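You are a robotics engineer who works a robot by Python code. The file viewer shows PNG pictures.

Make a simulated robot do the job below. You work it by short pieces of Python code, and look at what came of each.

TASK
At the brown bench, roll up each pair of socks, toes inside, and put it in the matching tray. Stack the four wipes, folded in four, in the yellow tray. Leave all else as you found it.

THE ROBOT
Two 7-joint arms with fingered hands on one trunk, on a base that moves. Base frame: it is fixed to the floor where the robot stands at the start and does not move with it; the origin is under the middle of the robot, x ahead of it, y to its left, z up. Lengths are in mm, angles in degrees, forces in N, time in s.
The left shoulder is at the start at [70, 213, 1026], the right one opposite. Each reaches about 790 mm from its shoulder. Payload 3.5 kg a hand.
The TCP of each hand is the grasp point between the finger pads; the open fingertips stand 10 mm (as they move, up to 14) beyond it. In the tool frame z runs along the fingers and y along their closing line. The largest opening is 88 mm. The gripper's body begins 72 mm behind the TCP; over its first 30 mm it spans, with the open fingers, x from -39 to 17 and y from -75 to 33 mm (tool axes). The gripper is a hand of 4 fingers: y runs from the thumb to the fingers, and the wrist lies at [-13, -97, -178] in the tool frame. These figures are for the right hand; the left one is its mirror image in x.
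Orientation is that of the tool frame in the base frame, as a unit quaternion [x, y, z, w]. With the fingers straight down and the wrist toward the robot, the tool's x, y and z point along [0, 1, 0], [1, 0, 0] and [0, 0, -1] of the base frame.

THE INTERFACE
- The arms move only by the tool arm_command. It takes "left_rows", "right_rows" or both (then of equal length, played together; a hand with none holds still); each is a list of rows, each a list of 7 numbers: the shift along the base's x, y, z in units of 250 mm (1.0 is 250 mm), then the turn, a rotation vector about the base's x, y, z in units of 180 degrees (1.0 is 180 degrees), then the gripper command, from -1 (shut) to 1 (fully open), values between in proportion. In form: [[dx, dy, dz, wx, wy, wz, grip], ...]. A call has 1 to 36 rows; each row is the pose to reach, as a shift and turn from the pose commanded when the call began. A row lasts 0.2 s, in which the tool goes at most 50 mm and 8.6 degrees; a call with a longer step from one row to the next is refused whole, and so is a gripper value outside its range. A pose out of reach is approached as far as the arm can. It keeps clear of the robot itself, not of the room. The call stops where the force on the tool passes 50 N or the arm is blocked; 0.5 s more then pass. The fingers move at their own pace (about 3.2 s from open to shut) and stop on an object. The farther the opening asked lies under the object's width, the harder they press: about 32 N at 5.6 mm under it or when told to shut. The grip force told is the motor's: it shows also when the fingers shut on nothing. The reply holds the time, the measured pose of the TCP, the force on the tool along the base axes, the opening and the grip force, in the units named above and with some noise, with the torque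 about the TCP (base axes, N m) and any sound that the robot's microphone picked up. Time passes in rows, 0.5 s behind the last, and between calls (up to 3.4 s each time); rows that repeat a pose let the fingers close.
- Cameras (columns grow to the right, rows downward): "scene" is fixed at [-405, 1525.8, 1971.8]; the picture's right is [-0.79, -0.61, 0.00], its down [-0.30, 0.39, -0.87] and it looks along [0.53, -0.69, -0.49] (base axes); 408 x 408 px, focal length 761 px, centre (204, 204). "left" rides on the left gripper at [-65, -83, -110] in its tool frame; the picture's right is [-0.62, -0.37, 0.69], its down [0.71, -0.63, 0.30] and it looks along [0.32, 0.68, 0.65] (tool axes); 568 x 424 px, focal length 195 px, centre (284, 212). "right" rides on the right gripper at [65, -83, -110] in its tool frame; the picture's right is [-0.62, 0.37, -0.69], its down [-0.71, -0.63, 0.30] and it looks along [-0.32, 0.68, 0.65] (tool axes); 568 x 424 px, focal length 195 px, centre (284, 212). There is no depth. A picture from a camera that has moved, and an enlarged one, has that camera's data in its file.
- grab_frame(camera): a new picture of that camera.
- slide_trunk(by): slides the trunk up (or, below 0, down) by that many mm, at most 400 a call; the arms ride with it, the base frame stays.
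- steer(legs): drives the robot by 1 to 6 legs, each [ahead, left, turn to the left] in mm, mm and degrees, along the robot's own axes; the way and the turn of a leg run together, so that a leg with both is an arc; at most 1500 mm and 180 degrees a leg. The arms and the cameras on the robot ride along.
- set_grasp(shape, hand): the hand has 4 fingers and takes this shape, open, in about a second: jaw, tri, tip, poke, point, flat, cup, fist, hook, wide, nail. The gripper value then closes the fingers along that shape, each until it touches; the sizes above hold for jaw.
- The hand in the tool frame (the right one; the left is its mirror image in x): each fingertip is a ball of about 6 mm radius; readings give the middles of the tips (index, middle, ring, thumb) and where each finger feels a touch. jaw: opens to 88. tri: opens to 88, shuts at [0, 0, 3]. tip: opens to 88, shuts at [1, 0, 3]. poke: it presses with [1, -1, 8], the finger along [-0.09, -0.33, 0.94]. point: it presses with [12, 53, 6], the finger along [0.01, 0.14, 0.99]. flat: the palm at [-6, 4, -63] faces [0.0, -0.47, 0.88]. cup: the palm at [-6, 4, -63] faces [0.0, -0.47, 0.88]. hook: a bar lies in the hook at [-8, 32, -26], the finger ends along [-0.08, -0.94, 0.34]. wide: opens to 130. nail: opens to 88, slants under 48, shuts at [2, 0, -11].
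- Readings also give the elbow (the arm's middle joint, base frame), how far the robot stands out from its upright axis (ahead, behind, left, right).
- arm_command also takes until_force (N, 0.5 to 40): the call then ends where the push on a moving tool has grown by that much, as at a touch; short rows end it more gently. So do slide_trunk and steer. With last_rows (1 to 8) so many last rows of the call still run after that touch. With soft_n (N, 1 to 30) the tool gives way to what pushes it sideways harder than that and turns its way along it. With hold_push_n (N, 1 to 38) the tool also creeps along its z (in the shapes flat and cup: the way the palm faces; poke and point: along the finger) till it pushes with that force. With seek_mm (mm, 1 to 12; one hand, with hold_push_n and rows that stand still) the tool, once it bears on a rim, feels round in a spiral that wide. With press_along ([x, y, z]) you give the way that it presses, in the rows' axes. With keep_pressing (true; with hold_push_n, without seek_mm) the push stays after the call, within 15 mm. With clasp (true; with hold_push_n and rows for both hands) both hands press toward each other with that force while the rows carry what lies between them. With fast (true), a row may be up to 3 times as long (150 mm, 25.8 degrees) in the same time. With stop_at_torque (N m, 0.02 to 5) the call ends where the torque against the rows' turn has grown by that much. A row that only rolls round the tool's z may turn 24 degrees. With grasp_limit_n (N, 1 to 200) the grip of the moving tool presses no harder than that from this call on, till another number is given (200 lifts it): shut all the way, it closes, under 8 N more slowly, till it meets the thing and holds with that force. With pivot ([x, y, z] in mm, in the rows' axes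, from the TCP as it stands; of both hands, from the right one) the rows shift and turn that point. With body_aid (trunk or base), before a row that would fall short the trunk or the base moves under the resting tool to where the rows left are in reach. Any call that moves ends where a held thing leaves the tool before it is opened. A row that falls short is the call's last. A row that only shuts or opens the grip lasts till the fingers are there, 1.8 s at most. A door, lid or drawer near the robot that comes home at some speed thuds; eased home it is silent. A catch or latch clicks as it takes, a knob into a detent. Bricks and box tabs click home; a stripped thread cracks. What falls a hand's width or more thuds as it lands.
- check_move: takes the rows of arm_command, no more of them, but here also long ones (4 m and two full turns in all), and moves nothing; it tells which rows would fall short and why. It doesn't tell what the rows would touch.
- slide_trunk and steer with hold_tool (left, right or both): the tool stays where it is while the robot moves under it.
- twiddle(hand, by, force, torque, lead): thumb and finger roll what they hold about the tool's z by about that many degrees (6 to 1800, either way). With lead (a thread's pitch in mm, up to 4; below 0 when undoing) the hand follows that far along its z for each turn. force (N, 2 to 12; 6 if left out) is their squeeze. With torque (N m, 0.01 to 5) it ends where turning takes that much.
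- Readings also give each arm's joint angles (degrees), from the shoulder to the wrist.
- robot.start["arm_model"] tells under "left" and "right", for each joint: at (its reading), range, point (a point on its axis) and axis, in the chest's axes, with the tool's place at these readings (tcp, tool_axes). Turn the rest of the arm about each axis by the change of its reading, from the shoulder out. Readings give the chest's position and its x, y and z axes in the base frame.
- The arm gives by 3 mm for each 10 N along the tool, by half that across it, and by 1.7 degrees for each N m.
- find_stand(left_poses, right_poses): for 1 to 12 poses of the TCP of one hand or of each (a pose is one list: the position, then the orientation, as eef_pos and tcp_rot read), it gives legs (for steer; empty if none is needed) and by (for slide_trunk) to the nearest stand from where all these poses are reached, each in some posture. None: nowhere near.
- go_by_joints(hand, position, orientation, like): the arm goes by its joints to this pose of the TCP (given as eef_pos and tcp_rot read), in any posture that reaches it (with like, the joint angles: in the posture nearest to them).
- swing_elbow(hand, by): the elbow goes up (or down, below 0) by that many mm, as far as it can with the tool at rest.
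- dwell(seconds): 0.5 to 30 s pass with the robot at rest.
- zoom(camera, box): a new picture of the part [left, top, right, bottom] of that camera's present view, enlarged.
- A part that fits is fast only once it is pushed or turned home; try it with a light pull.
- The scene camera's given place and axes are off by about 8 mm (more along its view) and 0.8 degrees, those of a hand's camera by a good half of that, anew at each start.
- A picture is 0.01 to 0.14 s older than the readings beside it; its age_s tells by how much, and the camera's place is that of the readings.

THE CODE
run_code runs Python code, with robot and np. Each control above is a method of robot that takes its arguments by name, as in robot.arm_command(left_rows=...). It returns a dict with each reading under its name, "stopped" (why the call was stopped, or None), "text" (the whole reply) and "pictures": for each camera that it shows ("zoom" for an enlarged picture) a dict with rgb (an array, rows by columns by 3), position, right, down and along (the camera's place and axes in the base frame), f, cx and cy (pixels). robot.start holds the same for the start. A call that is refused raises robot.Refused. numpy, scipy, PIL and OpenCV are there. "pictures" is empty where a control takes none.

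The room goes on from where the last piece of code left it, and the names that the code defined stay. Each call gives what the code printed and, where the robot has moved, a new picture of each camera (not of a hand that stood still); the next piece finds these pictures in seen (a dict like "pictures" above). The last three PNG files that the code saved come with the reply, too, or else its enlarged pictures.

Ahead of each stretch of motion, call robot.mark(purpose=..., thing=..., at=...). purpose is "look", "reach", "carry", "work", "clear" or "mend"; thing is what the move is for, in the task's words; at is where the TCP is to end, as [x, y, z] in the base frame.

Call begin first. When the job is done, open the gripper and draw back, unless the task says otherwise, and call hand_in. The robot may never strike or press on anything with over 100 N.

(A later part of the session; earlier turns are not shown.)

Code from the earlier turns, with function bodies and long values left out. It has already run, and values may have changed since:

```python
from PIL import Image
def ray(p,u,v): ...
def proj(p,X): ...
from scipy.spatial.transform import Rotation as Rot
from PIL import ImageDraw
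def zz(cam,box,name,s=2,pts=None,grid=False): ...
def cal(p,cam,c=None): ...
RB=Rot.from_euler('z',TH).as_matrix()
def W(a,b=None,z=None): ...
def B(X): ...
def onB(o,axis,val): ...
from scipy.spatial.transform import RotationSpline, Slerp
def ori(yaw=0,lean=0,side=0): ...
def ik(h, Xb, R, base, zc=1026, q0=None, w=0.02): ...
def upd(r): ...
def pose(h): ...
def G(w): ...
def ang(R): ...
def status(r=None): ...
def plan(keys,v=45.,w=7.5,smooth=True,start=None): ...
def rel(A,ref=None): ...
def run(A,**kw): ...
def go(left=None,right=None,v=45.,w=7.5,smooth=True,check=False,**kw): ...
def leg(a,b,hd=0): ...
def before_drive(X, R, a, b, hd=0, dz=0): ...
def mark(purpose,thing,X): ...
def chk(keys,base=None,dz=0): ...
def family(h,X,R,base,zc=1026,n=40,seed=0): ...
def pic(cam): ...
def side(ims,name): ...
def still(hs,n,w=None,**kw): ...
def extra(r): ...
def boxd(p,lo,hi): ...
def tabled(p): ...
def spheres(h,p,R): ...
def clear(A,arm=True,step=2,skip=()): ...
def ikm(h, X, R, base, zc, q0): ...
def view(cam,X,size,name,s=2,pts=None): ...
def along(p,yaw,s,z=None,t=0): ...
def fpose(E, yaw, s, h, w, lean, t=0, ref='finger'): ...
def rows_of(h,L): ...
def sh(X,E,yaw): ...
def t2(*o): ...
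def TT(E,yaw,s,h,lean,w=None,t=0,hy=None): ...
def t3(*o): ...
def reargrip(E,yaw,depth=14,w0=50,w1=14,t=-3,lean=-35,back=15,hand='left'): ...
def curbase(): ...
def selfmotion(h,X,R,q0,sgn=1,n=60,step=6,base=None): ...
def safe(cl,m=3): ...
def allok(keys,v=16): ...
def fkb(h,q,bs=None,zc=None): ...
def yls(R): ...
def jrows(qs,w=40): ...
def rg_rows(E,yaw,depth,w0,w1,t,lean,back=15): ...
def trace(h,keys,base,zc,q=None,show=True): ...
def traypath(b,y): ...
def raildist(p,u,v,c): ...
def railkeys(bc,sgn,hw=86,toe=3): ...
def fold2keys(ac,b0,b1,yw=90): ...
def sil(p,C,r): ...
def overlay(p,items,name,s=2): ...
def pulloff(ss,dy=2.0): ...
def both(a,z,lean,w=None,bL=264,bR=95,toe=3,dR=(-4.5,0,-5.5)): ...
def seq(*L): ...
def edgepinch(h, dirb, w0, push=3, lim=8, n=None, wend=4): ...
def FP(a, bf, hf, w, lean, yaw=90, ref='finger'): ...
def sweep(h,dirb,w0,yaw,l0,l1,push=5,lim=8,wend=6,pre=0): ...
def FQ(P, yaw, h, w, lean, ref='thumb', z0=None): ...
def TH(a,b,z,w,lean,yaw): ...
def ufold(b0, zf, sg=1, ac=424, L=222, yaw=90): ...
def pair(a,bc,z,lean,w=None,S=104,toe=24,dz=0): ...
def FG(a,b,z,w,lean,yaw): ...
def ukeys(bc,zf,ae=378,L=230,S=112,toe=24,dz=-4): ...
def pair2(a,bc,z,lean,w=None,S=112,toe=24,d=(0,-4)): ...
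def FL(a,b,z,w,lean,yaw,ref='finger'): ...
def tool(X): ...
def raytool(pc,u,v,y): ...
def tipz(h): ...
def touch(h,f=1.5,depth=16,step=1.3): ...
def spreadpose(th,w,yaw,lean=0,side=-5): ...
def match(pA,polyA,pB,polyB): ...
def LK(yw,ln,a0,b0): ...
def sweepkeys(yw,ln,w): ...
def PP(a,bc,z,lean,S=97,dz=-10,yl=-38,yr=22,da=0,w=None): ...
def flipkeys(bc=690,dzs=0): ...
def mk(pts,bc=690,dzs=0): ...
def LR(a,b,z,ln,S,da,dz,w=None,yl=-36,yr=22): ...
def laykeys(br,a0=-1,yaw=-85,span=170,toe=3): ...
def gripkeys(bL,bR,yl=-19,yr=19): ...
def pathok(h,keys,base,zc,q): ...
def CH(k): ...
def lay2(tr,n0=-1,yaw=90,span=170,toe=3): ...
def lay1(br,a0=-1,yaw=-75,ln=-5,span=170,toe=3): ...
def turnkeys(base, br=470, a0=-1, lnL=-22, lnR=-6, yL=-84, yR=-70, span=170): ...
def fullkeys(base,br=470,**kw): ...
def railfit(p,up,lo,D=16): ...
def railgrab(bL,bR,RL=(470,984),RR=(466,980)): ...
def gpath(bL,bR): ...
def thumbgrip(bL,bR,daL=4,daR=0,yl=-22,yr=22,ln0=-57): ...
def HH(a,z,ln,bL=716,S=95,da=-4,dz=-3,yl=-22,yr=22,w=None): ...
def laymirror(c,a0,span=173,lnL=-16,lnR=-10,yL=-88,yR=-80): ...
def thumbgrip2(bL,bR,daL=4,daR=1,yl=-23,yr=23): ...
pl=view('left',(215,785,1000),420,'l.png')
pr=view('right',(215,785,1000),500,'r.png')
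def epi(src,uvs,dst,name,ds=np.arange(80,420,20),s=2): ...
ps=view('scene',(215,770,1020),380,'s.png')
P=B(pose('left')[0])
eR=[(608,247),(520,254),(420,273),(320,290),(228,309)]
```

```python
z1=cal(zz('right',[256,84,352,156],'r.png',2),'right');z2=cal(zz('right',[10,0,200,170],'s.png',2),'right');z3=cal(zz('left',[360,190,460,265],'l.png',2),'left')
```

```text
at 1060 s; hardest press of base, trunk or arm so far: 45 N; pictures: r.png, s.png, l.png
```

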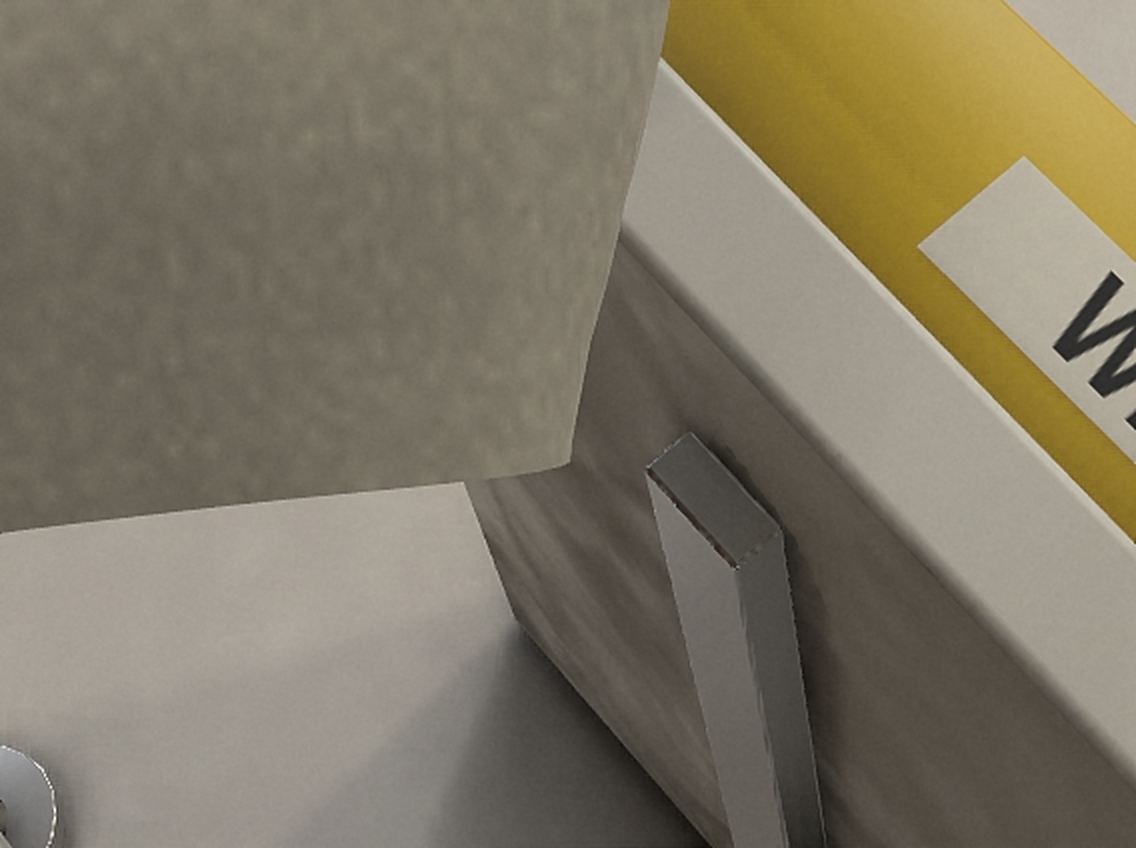

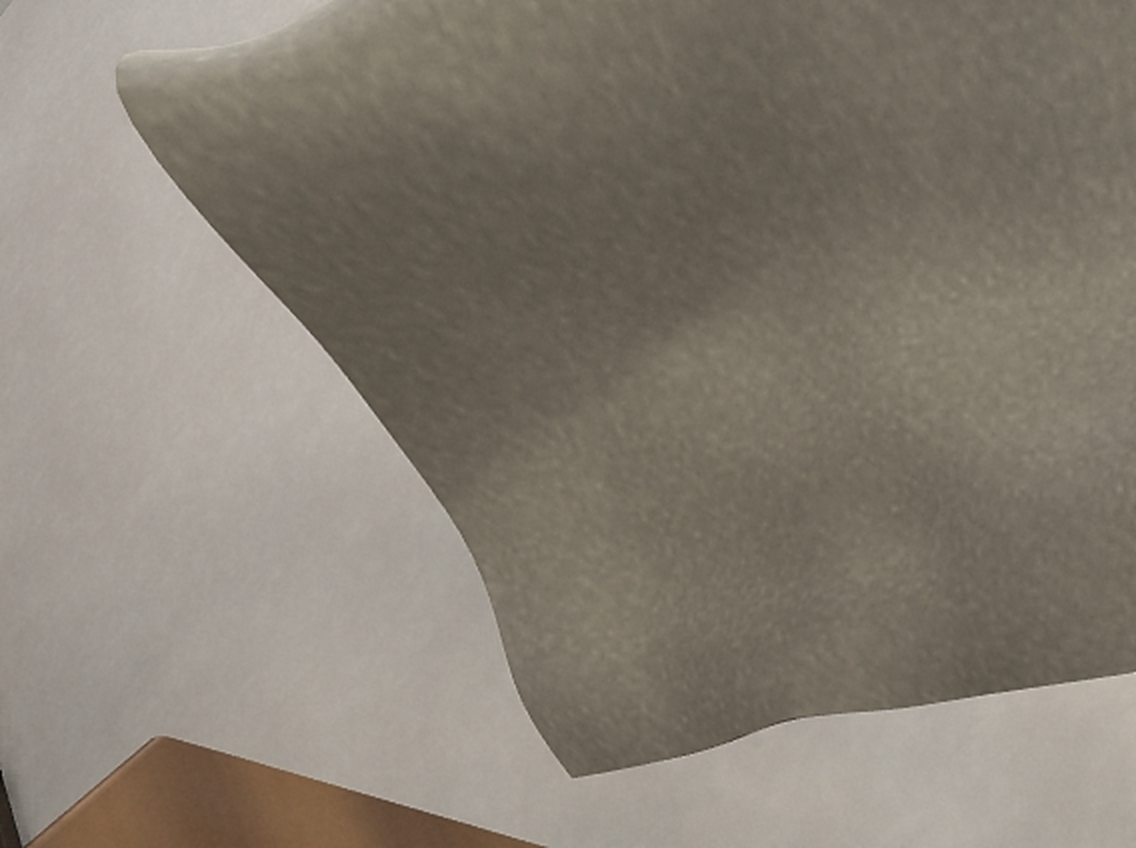

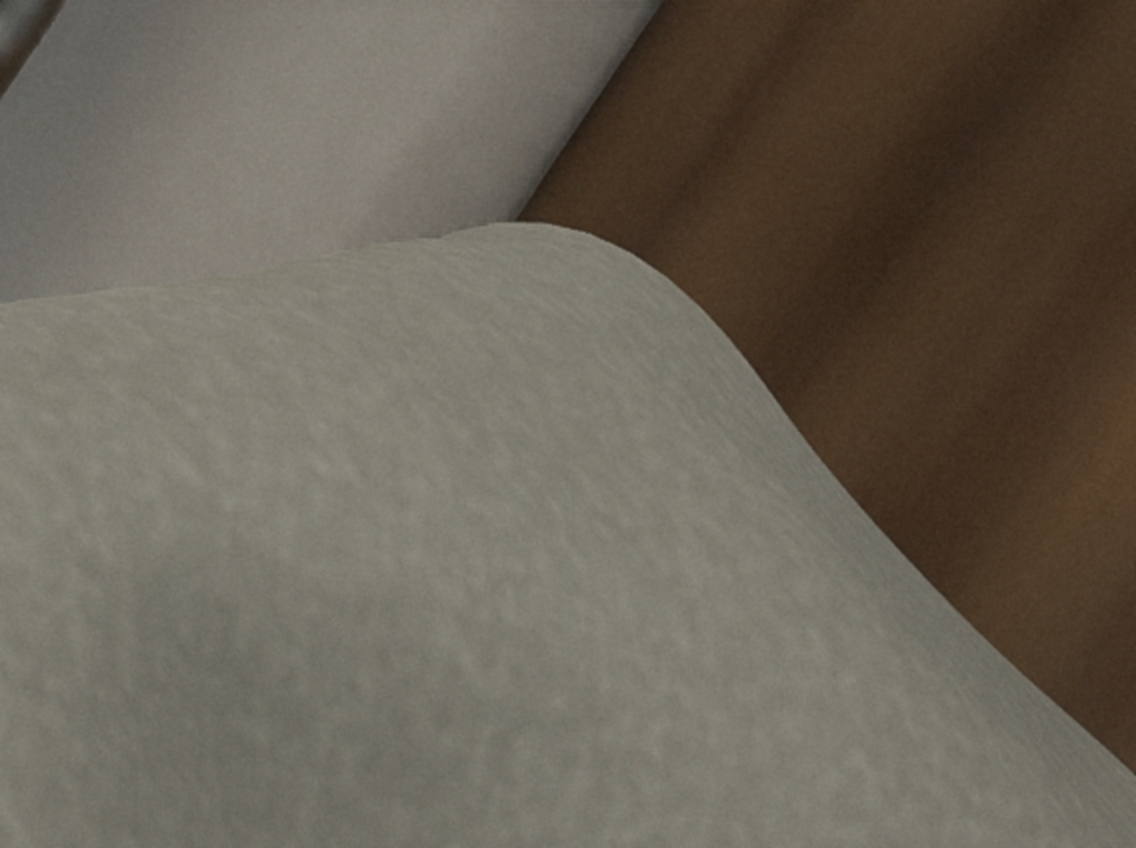

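```python
def OYZ(y,z):
    y=np.array(y,float);z=np.array(z,float);z/=np.linalg.norm(z);y-=z*(y@z);y/=np.linalg.norm(y)
    return Rot.from_matrix(RB@np.stack([np.cross(y,z),y,z],1))
def sidepose(psi,up,eps=0,sgn=1):
    # closing line at azimuth psi (raised by eps); fingers point to the left (sgn=1) or right (-1), raised by up
    y=np.array([np.cos(np.radians(psi))*np.cos(np.radians(eps)),np.sin(np.radians(psi))*np.cos(np.radians(eps)),np.sin(np.radians(eps))])
    t=sgn*np.array([-np.sin(np.radians(psi)),np.cos(np.radians(psi)),0]);v=np.cross(y,t)*sgn
    return OYZ(y,t*np.cos(np.radians(up))+v*np.sin(np.radians(up)))
print((RB.T@sidepose(0,30).as_matrix()).round(2))
for psi in (0,15,30,40):
  for up in (15,35):
    for Z in (1000,):
        R=sidepose(psi,up,15);zb=RB.T@R.as_matrix()[:,2];T=np.array([185,790,Z])
        K={'right':[((190,640,Z),Rot.from_quat(Slerp([0,1],Rot.concatenate([pose('right')[1],R]))(0.5).as_quat()),50),(T-70*zb,R,50),(T,R,50)]}
        A=plan(K,v=25);print(psi,up,chk({'right':[(B(p),r,50) for p,r,g in A['right']]})[:150],clear(A))
```

```text
[[-0.    1.    0.  ]
 [-0.5   0.    0.87]
 [ 0.87  0.    0.5 ]]
0 15 every row is in reach {'right': {}}
0 35 every row is in reach {'right': {'table': (-35, 'j5', 15)}}
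15 15 every row is in reach {'right': {}}
15 35 every row is in reach {'right': {'table': (-39, 'j5', 15)}}
30 15 every row is in reach {'right': {}}
30 35 every row is in reach {'right': {'table': (-24, 'j5', 17)}}
40 15 every row is in reach {'right': {}}
40 35 every row is in reach {'right': {'table': (-13, 'j5', 17)}}
at 1060 s; hardest press of base, trunk or arm so far: 45 N; pictures: scene
```

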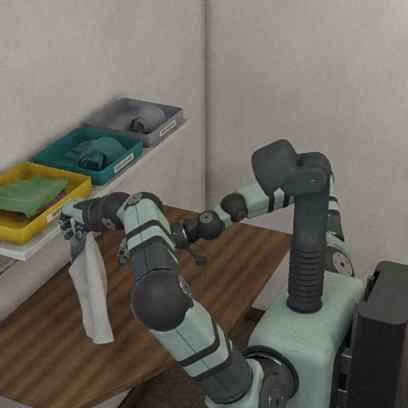

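```python
Rs=sidepose(36,26,18);zb=RB.T@Rs.as_matrix()[:,2];T=np.array([195,783,1052])
Rm=Rot.from_quat(Slerp([0,1],Rot.concatenate([pose('right')[1],Rs]))(0.5).as_quat())
K1={'left':[((213,787,1255),ori(-22,-26),None),((212,788,1322),ori(-24,-27),None)],'right':[((225,640,1000),Rm,46),(T-85*zb,Rs,44)]}
print(np.round(T-85*zb))
mark('reach','white wipe',T-85*zb)
if allok(K1,v=20):
    go(**K1,v=20,w=8)
status()
ps=view('scene',(200,770,1120),380,'s.png')
pl=view('left',(200,770,1080),360,'l.png');pr=view('right',(200,780,1060),260,'r.png')
```

```text
[ 249.  728. 1017.]
left [ 211.5  787.9 1322.2] yaw/lean/side [-24.  -26.8   0.3] w 0.0 gf 8.0 F [-0.3, -0.8, -0.7] q [164, 14, 60, 64, 50, -35, -41] elbow [-145.7  995.4 1308.1]
right [ 249.3  728.  1016.2] yaw/lean/side [ 36.  -17.7 116.1] w 44.6 gf 0.0 F [-0.8, -2.0, 2.6] q [65, 21, 106, 56, -34, -65, 13] elbow [ 25.5 445.2 916. ]
t 1063.2 base [-306.8  738.5] -0.2 chest z 1029.9 stopped None
at 1064 s; hardest press of base, trunk or arm so far: 45 N; pictures: scene, right, left, s.png, l.png, r.png
```

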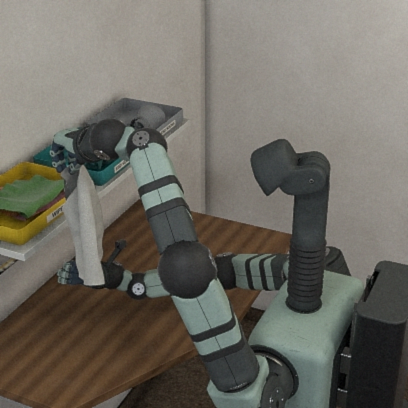

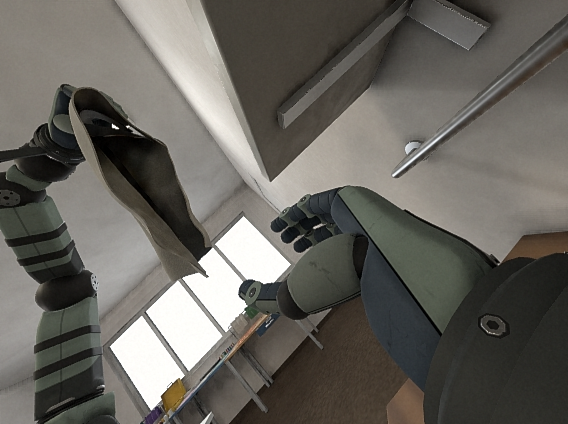

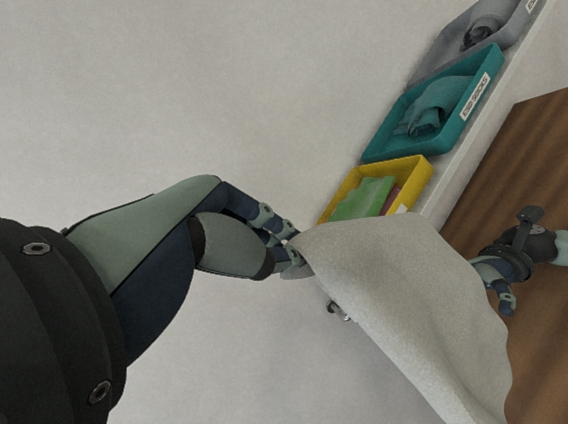

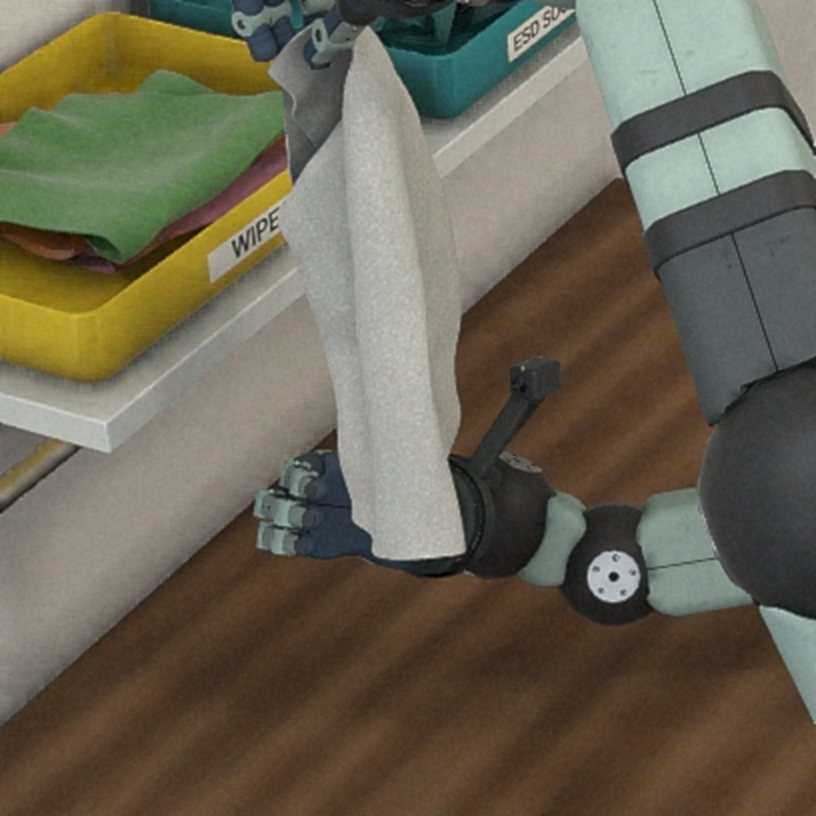

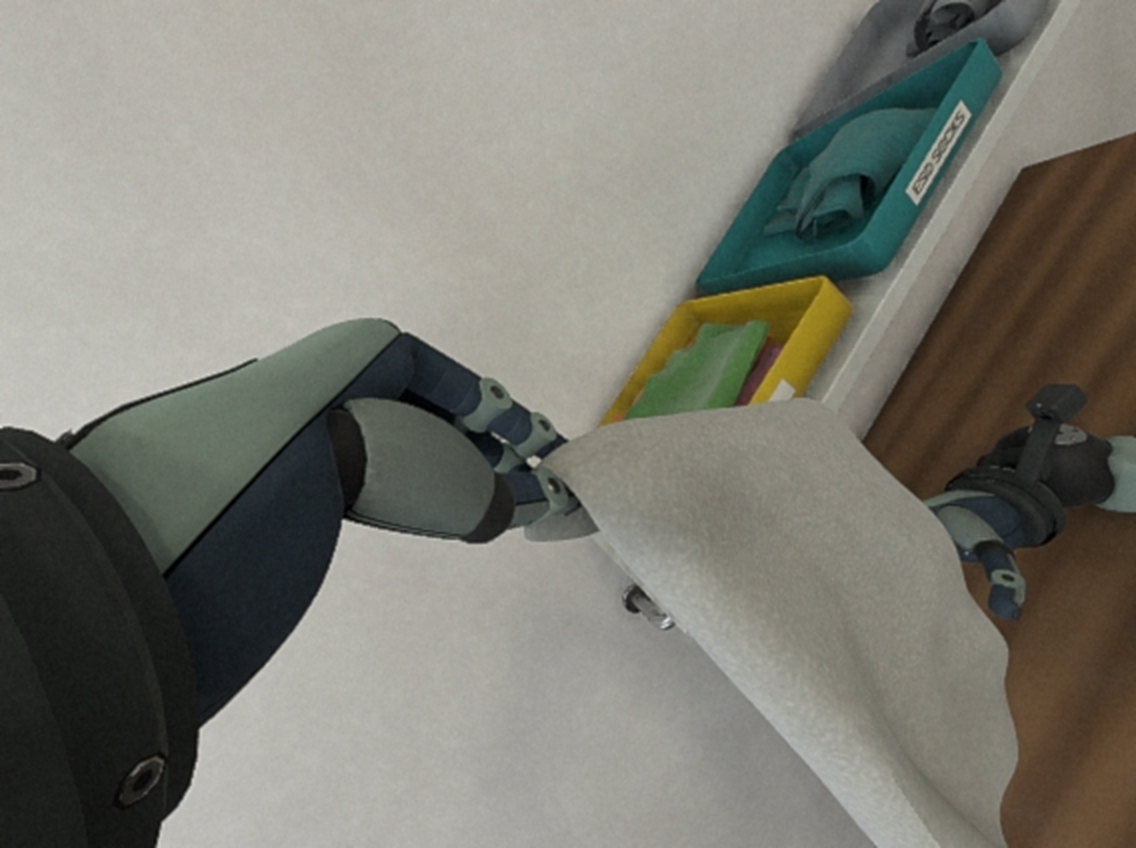

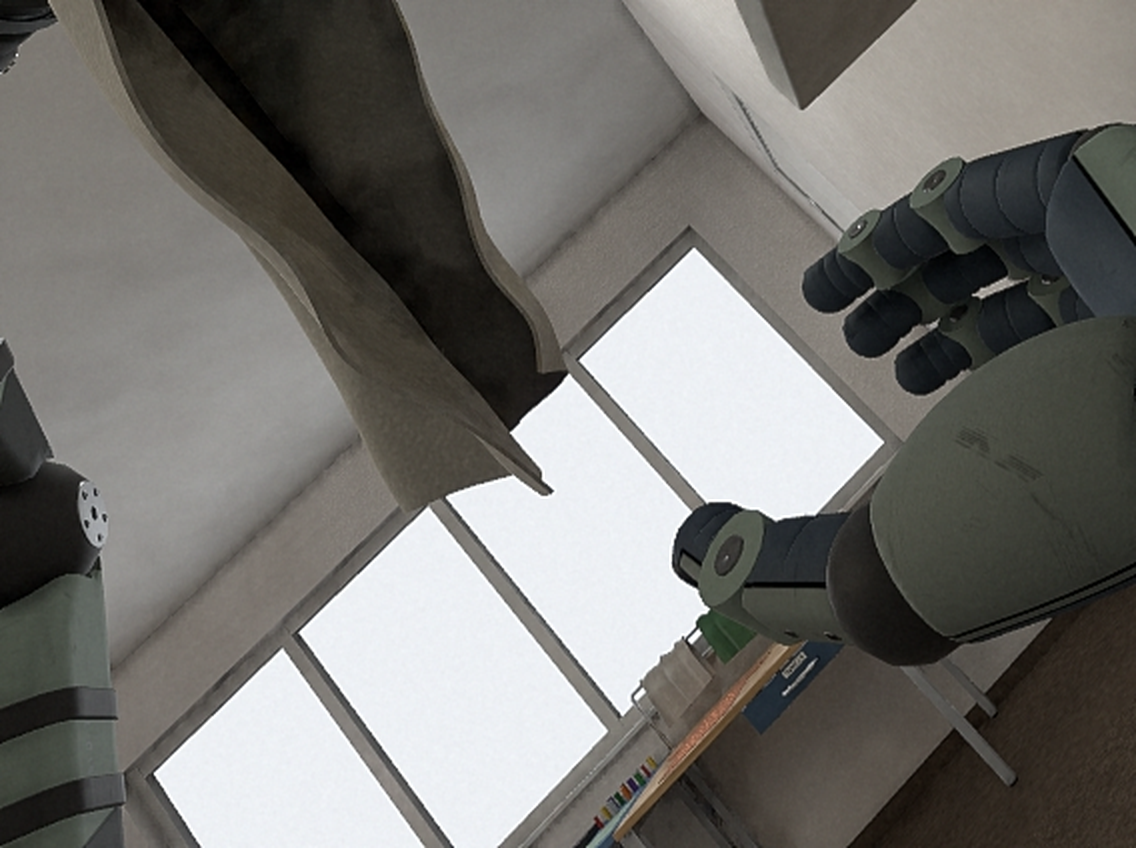

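```python
z1=cal(zz('right',[10,70,300,286],'r.png',2),'right')
epi(pr,[(550,492),(560,372),(410,512)],pl,'l.png',ds=np.arange(100,300,10));epi(pr,[(550,492),(560,372),(410,512)],ps,'s.png',ds=np.arange(100,300,10))
for uv in [(550,492),(560,372),(410,512)]:
    o,dr=ray(pr,uv[0]/2,uv[1]/2);dr=dr/np.linalg.norm(dr);print([B(o+dr*t).round(0).tolist() for t in(170,190,210,250)])
```

```text
[[204.0, 737.0, 1041.0], [196.0, 755.0, 1046.0], [189.0, 773.0, 1050.0], [174.0, 809.0, 1059.0]]
[[220.0, 738.0, 1057.0], [214.0, 756.0, 1064.0], [209.0, 774.0, 1070.0], [198.0, 810.0, 1083.0]]
[[188.0, 725.0, 1054.0], [178.0, 742.0, 1060.0], [169.0, 759.0, 1066.0], [151.0, 792.0, 1078.0]]
at 1064 s; hardest press of base, trunk or arm so far: 45 N; pictures: r.png, l.png, s.png
```

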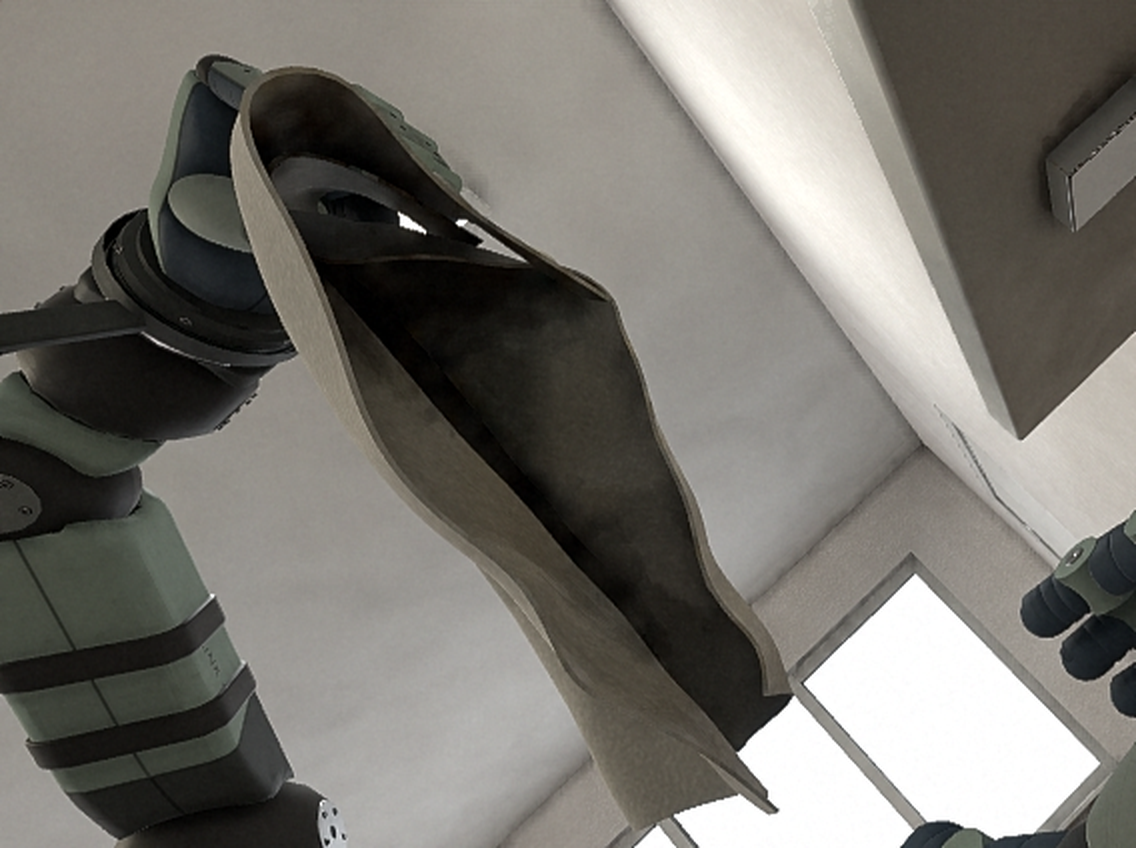

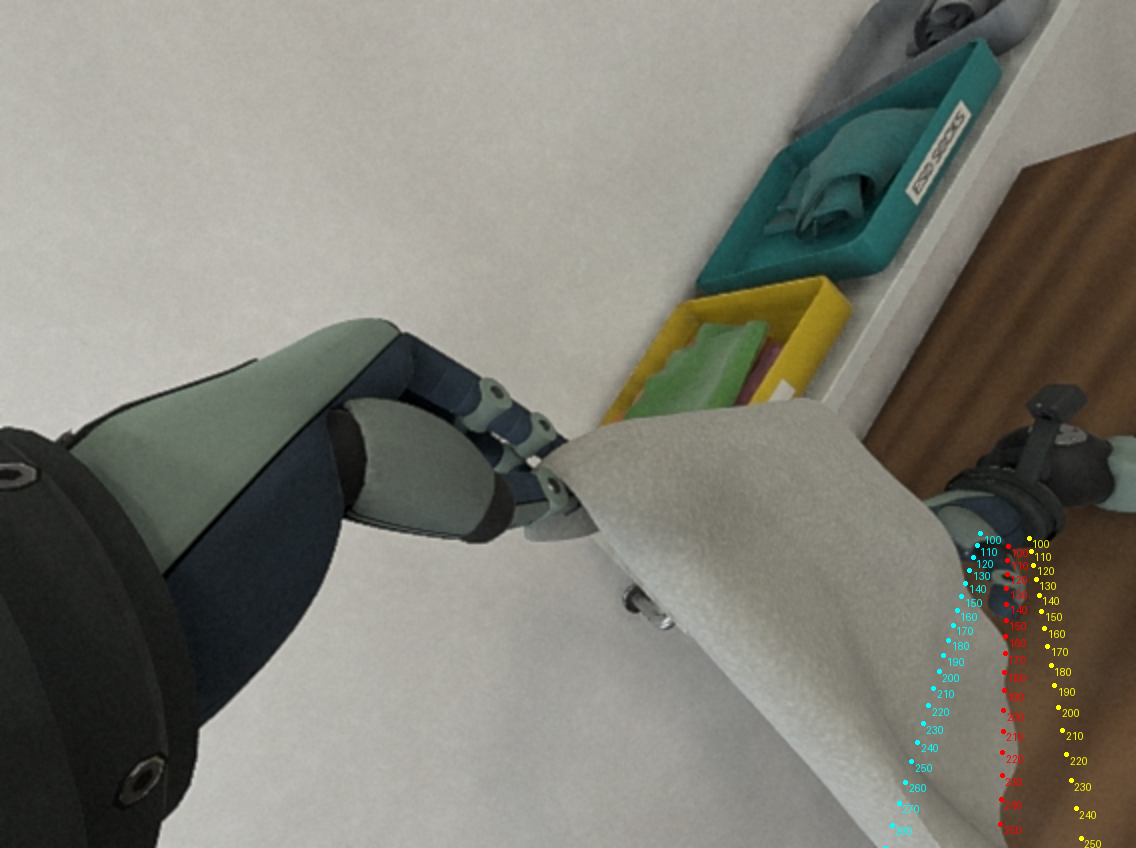

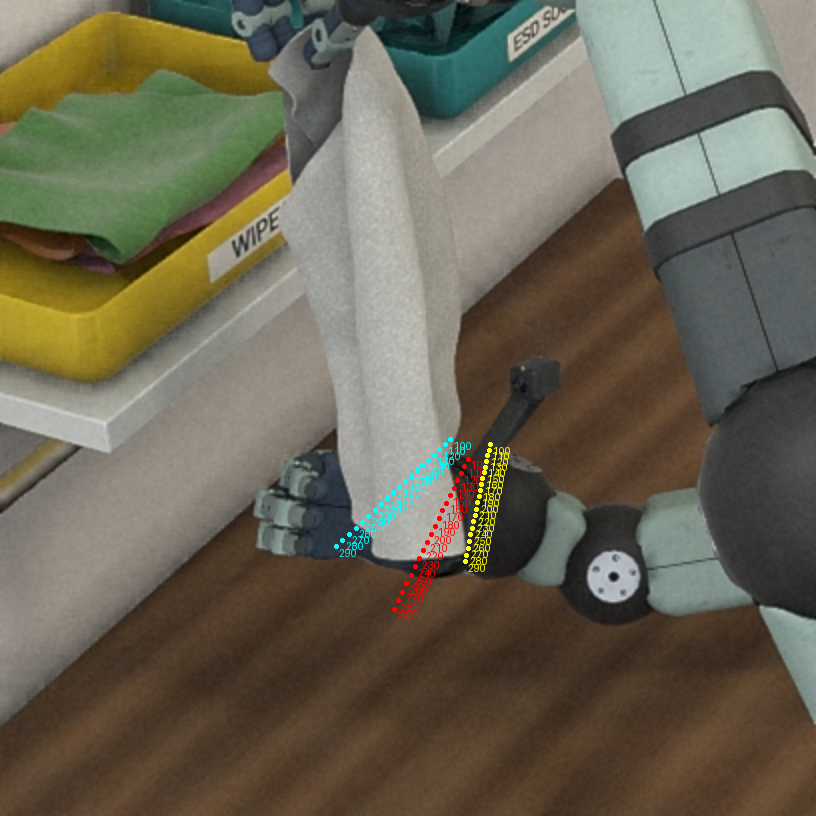

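```python
Mb=RB.T@Rs.as_matrix();xb,yb,zb=Mb.T;print(Mb.T.round(2))
T=np.array([180,773,1074.])
mark('reach','white wipe',T)
K1={'right':[(T-70*zb-5*xb,Rs,44),(T-38*zb,Rs,44)]}
if allok(K1,v=14): go(**K1,v=14)
status()
ps=view('scene',(190,770,1080),200,'s.png')
pl=view('left',(190,770,1070),200,'l.png');pr1=pr;pr=view('right',(190,770,1070),170,'r.png')
```

```text
[[ 0.03 -0.52  0.85]
 [ 0.77  0.56  0.31]
 [-0.64  0.65  0.42]]
left [ 211.4  788.5 1321.9] yaw/lean/side [-24.  -26.8   0.1] w 0.0 gf 7.8 F [-0.3, -0.7, -0.9] q [164, 14, 60, 64, 50, -35, -41] elbow [-145.7  995.4 1308.1]
right [ 203.9  748.9 1058.8] yaw/lean/side [ 35.9 -18.3 115.9] w 44.6 gf 0.1 F [-1.0, -1.9, 2.3] q [70, 29, 99, 77, -34, -49, 10] elbow [ 18.9 404.5 941. ]
t 1065.3 base [-306.8  738.5] -0.2 chest z 1029.9 stopped None
at 1065 s; hardest press of base, trunk or arm so far: 45 N; pictures: scene, right, s.png, l.png, r.png
```

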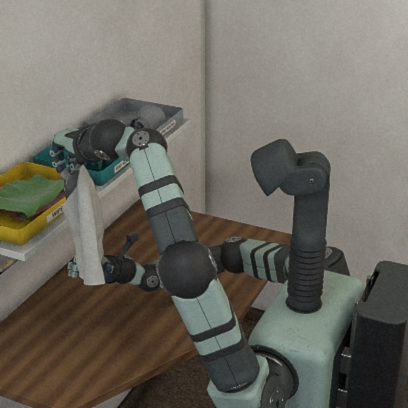

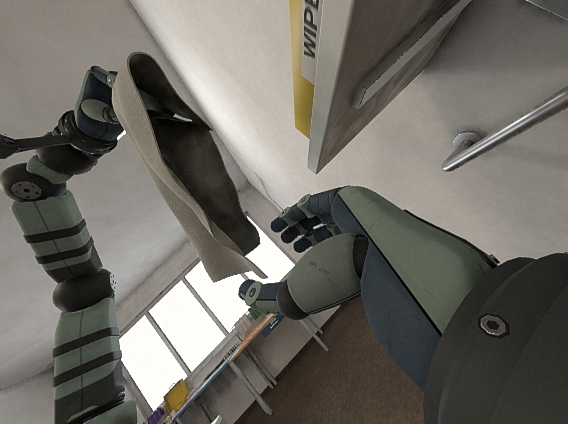

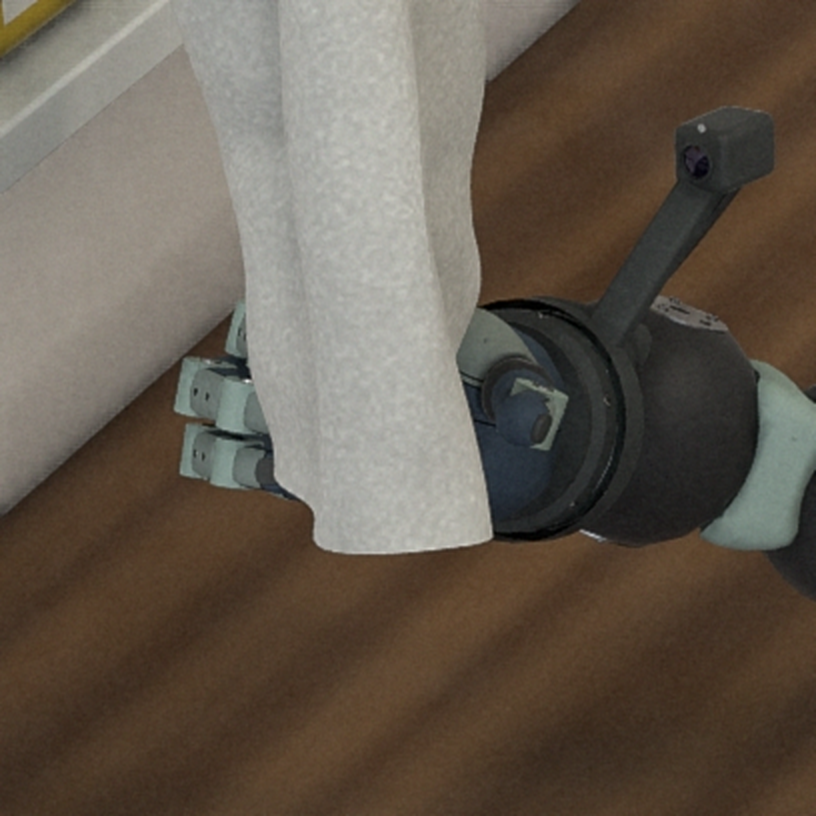

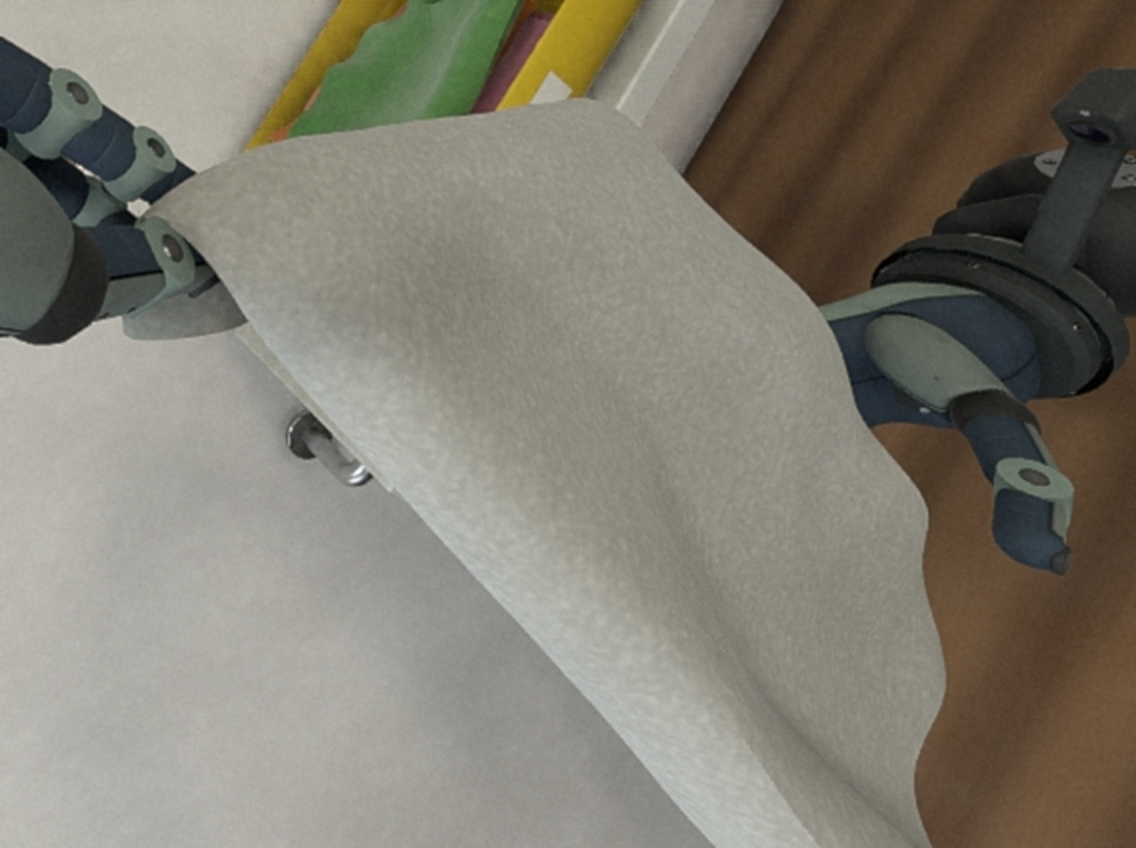

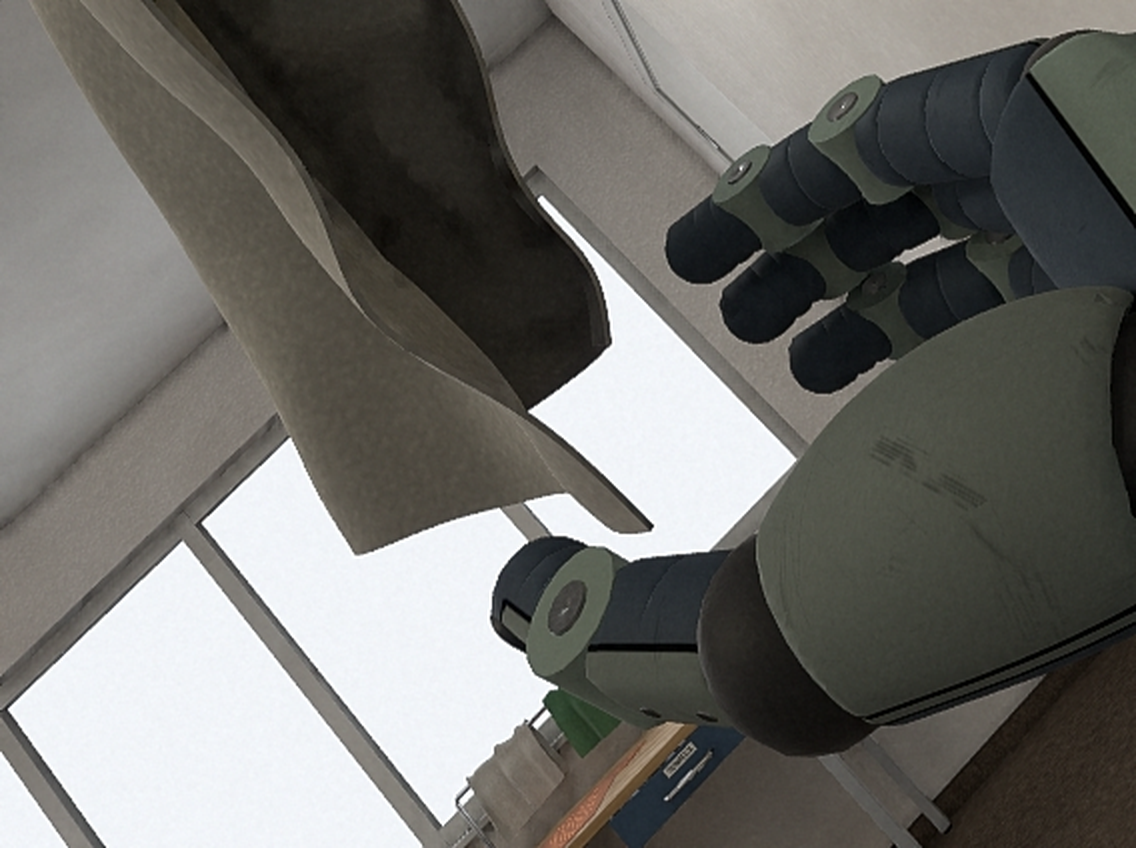

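```python
def tool(h,X):
    p,R=pose(h);return R.inv().apply(W(X)-p).round(1)
for n,a_,b_ in [('C2',(550,492),(652,528)),('C4',(567,373),(610,343)),('fold',(410,512),(357,553)),('kink',(512,476),(568,494))]:
    X,e=t3((pr1,*a_),(pr,*b_));print(n,X,e,tool('right',X))
X,e=t3((pr,652,528),(pl,945,680));print(X,e,tool('right',X))
for uv in [(560,440),(470,390),(400,348),(355,305)]:
    PB=np.array([(945,680),(930,590),(928,520),(890,450),(850,390),(820,310)],float);ts=np.linspace(0,5,80);QB=np.stack([np.interp(ts,range(6),PB[:,j]) for j in(0,1)],1)
    res=[t3((pr,*uv),(pl,*q)) for q in QB];i=int(np.argmin([r[1][0] for r in res]));print(uv,res[i],tool('right',res[i][0]))
```

```text
C2 [ 187.7  775.8 1050.5] [0.2, 0.2] [-21.5  -0.1  24.4]
C4 [ 198.5  814.  1082.5] [0.5, 0.5] [-13.8  39.5  55.5]
fold [ 126.1  837.6 1093.9] [0.0, 0.0] [-18.3   0.6 121.8]
kink [ 178.   789.6 1064.6] [0.5, 0.5] [-16.9   4.5  45.4]
[ 185.1  775.2 1049.5] [2.6, 2.6] [-22.1  -2.8  25.2]
(560, 440) (array([ 194.1,  736.6, 1064.8]), [0.0, 0.0]) [ 11.2 -12.5   0.8]
(470, 390) (array([ 189.9,  737.6, 1077.8]), [0.1, 0.1]) [ 21.7 -11.1   9.6]
(400, 348) (array([ 186.6,  738.3, 1088.5]), [0.1, 0.1]) [30.4 -9.9 16.6]
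(355, 305) (array([ 186.1,  736.9, 1096.5]), [0.1, 0.1]) [37.9 -8.5 19.3]
at 1065 s; hardest press of base, trunk or arm so far: 45 N; pictures: none, as the robot has not moved
```

```python
p,R=pose('right');T=B(p)+44*zb-1*xb
mark('reach','white wipe',T)
go(right=[(T,Rs,36)],v=9)
still(['right'],2,0,grasp_limit_n=8)
status()
ps=view('scene',(190,770,1080),200,'s.png')
pl=view('left',(190,770,1070),200,'l.png');pr=view('right',(180,775,1075),170,'r.png')
```

```text
left [ 211.4  788.4 1321.8] yaw/lean/side [-24.  -26.8   0.1] w 0.0 gf 7.9 F [-0.3, -0.7, -0.8] q [164, 14, 60, 64, 50, -35, -41] elbow [-145.7  995.4 1308.1]
right [ 176.5  778.3 1075.9] yaw/lean/side [ 35.9 -18.3 115.9] w 0.0 gf 8.1 F [-0.9, -1.8, 2.6] q [72, 30, 98, 86, -31, -41, 6] elbow [ 20.4 402.1 948. ]
t 1069.0 base [-306.8  738.5] -0.2 chest z 1029.9 stopped None
at 1070 s; hardest press of base, trunk or arm so far: 45 N; pictures: scene, right, s.png, l.png, r.png
```

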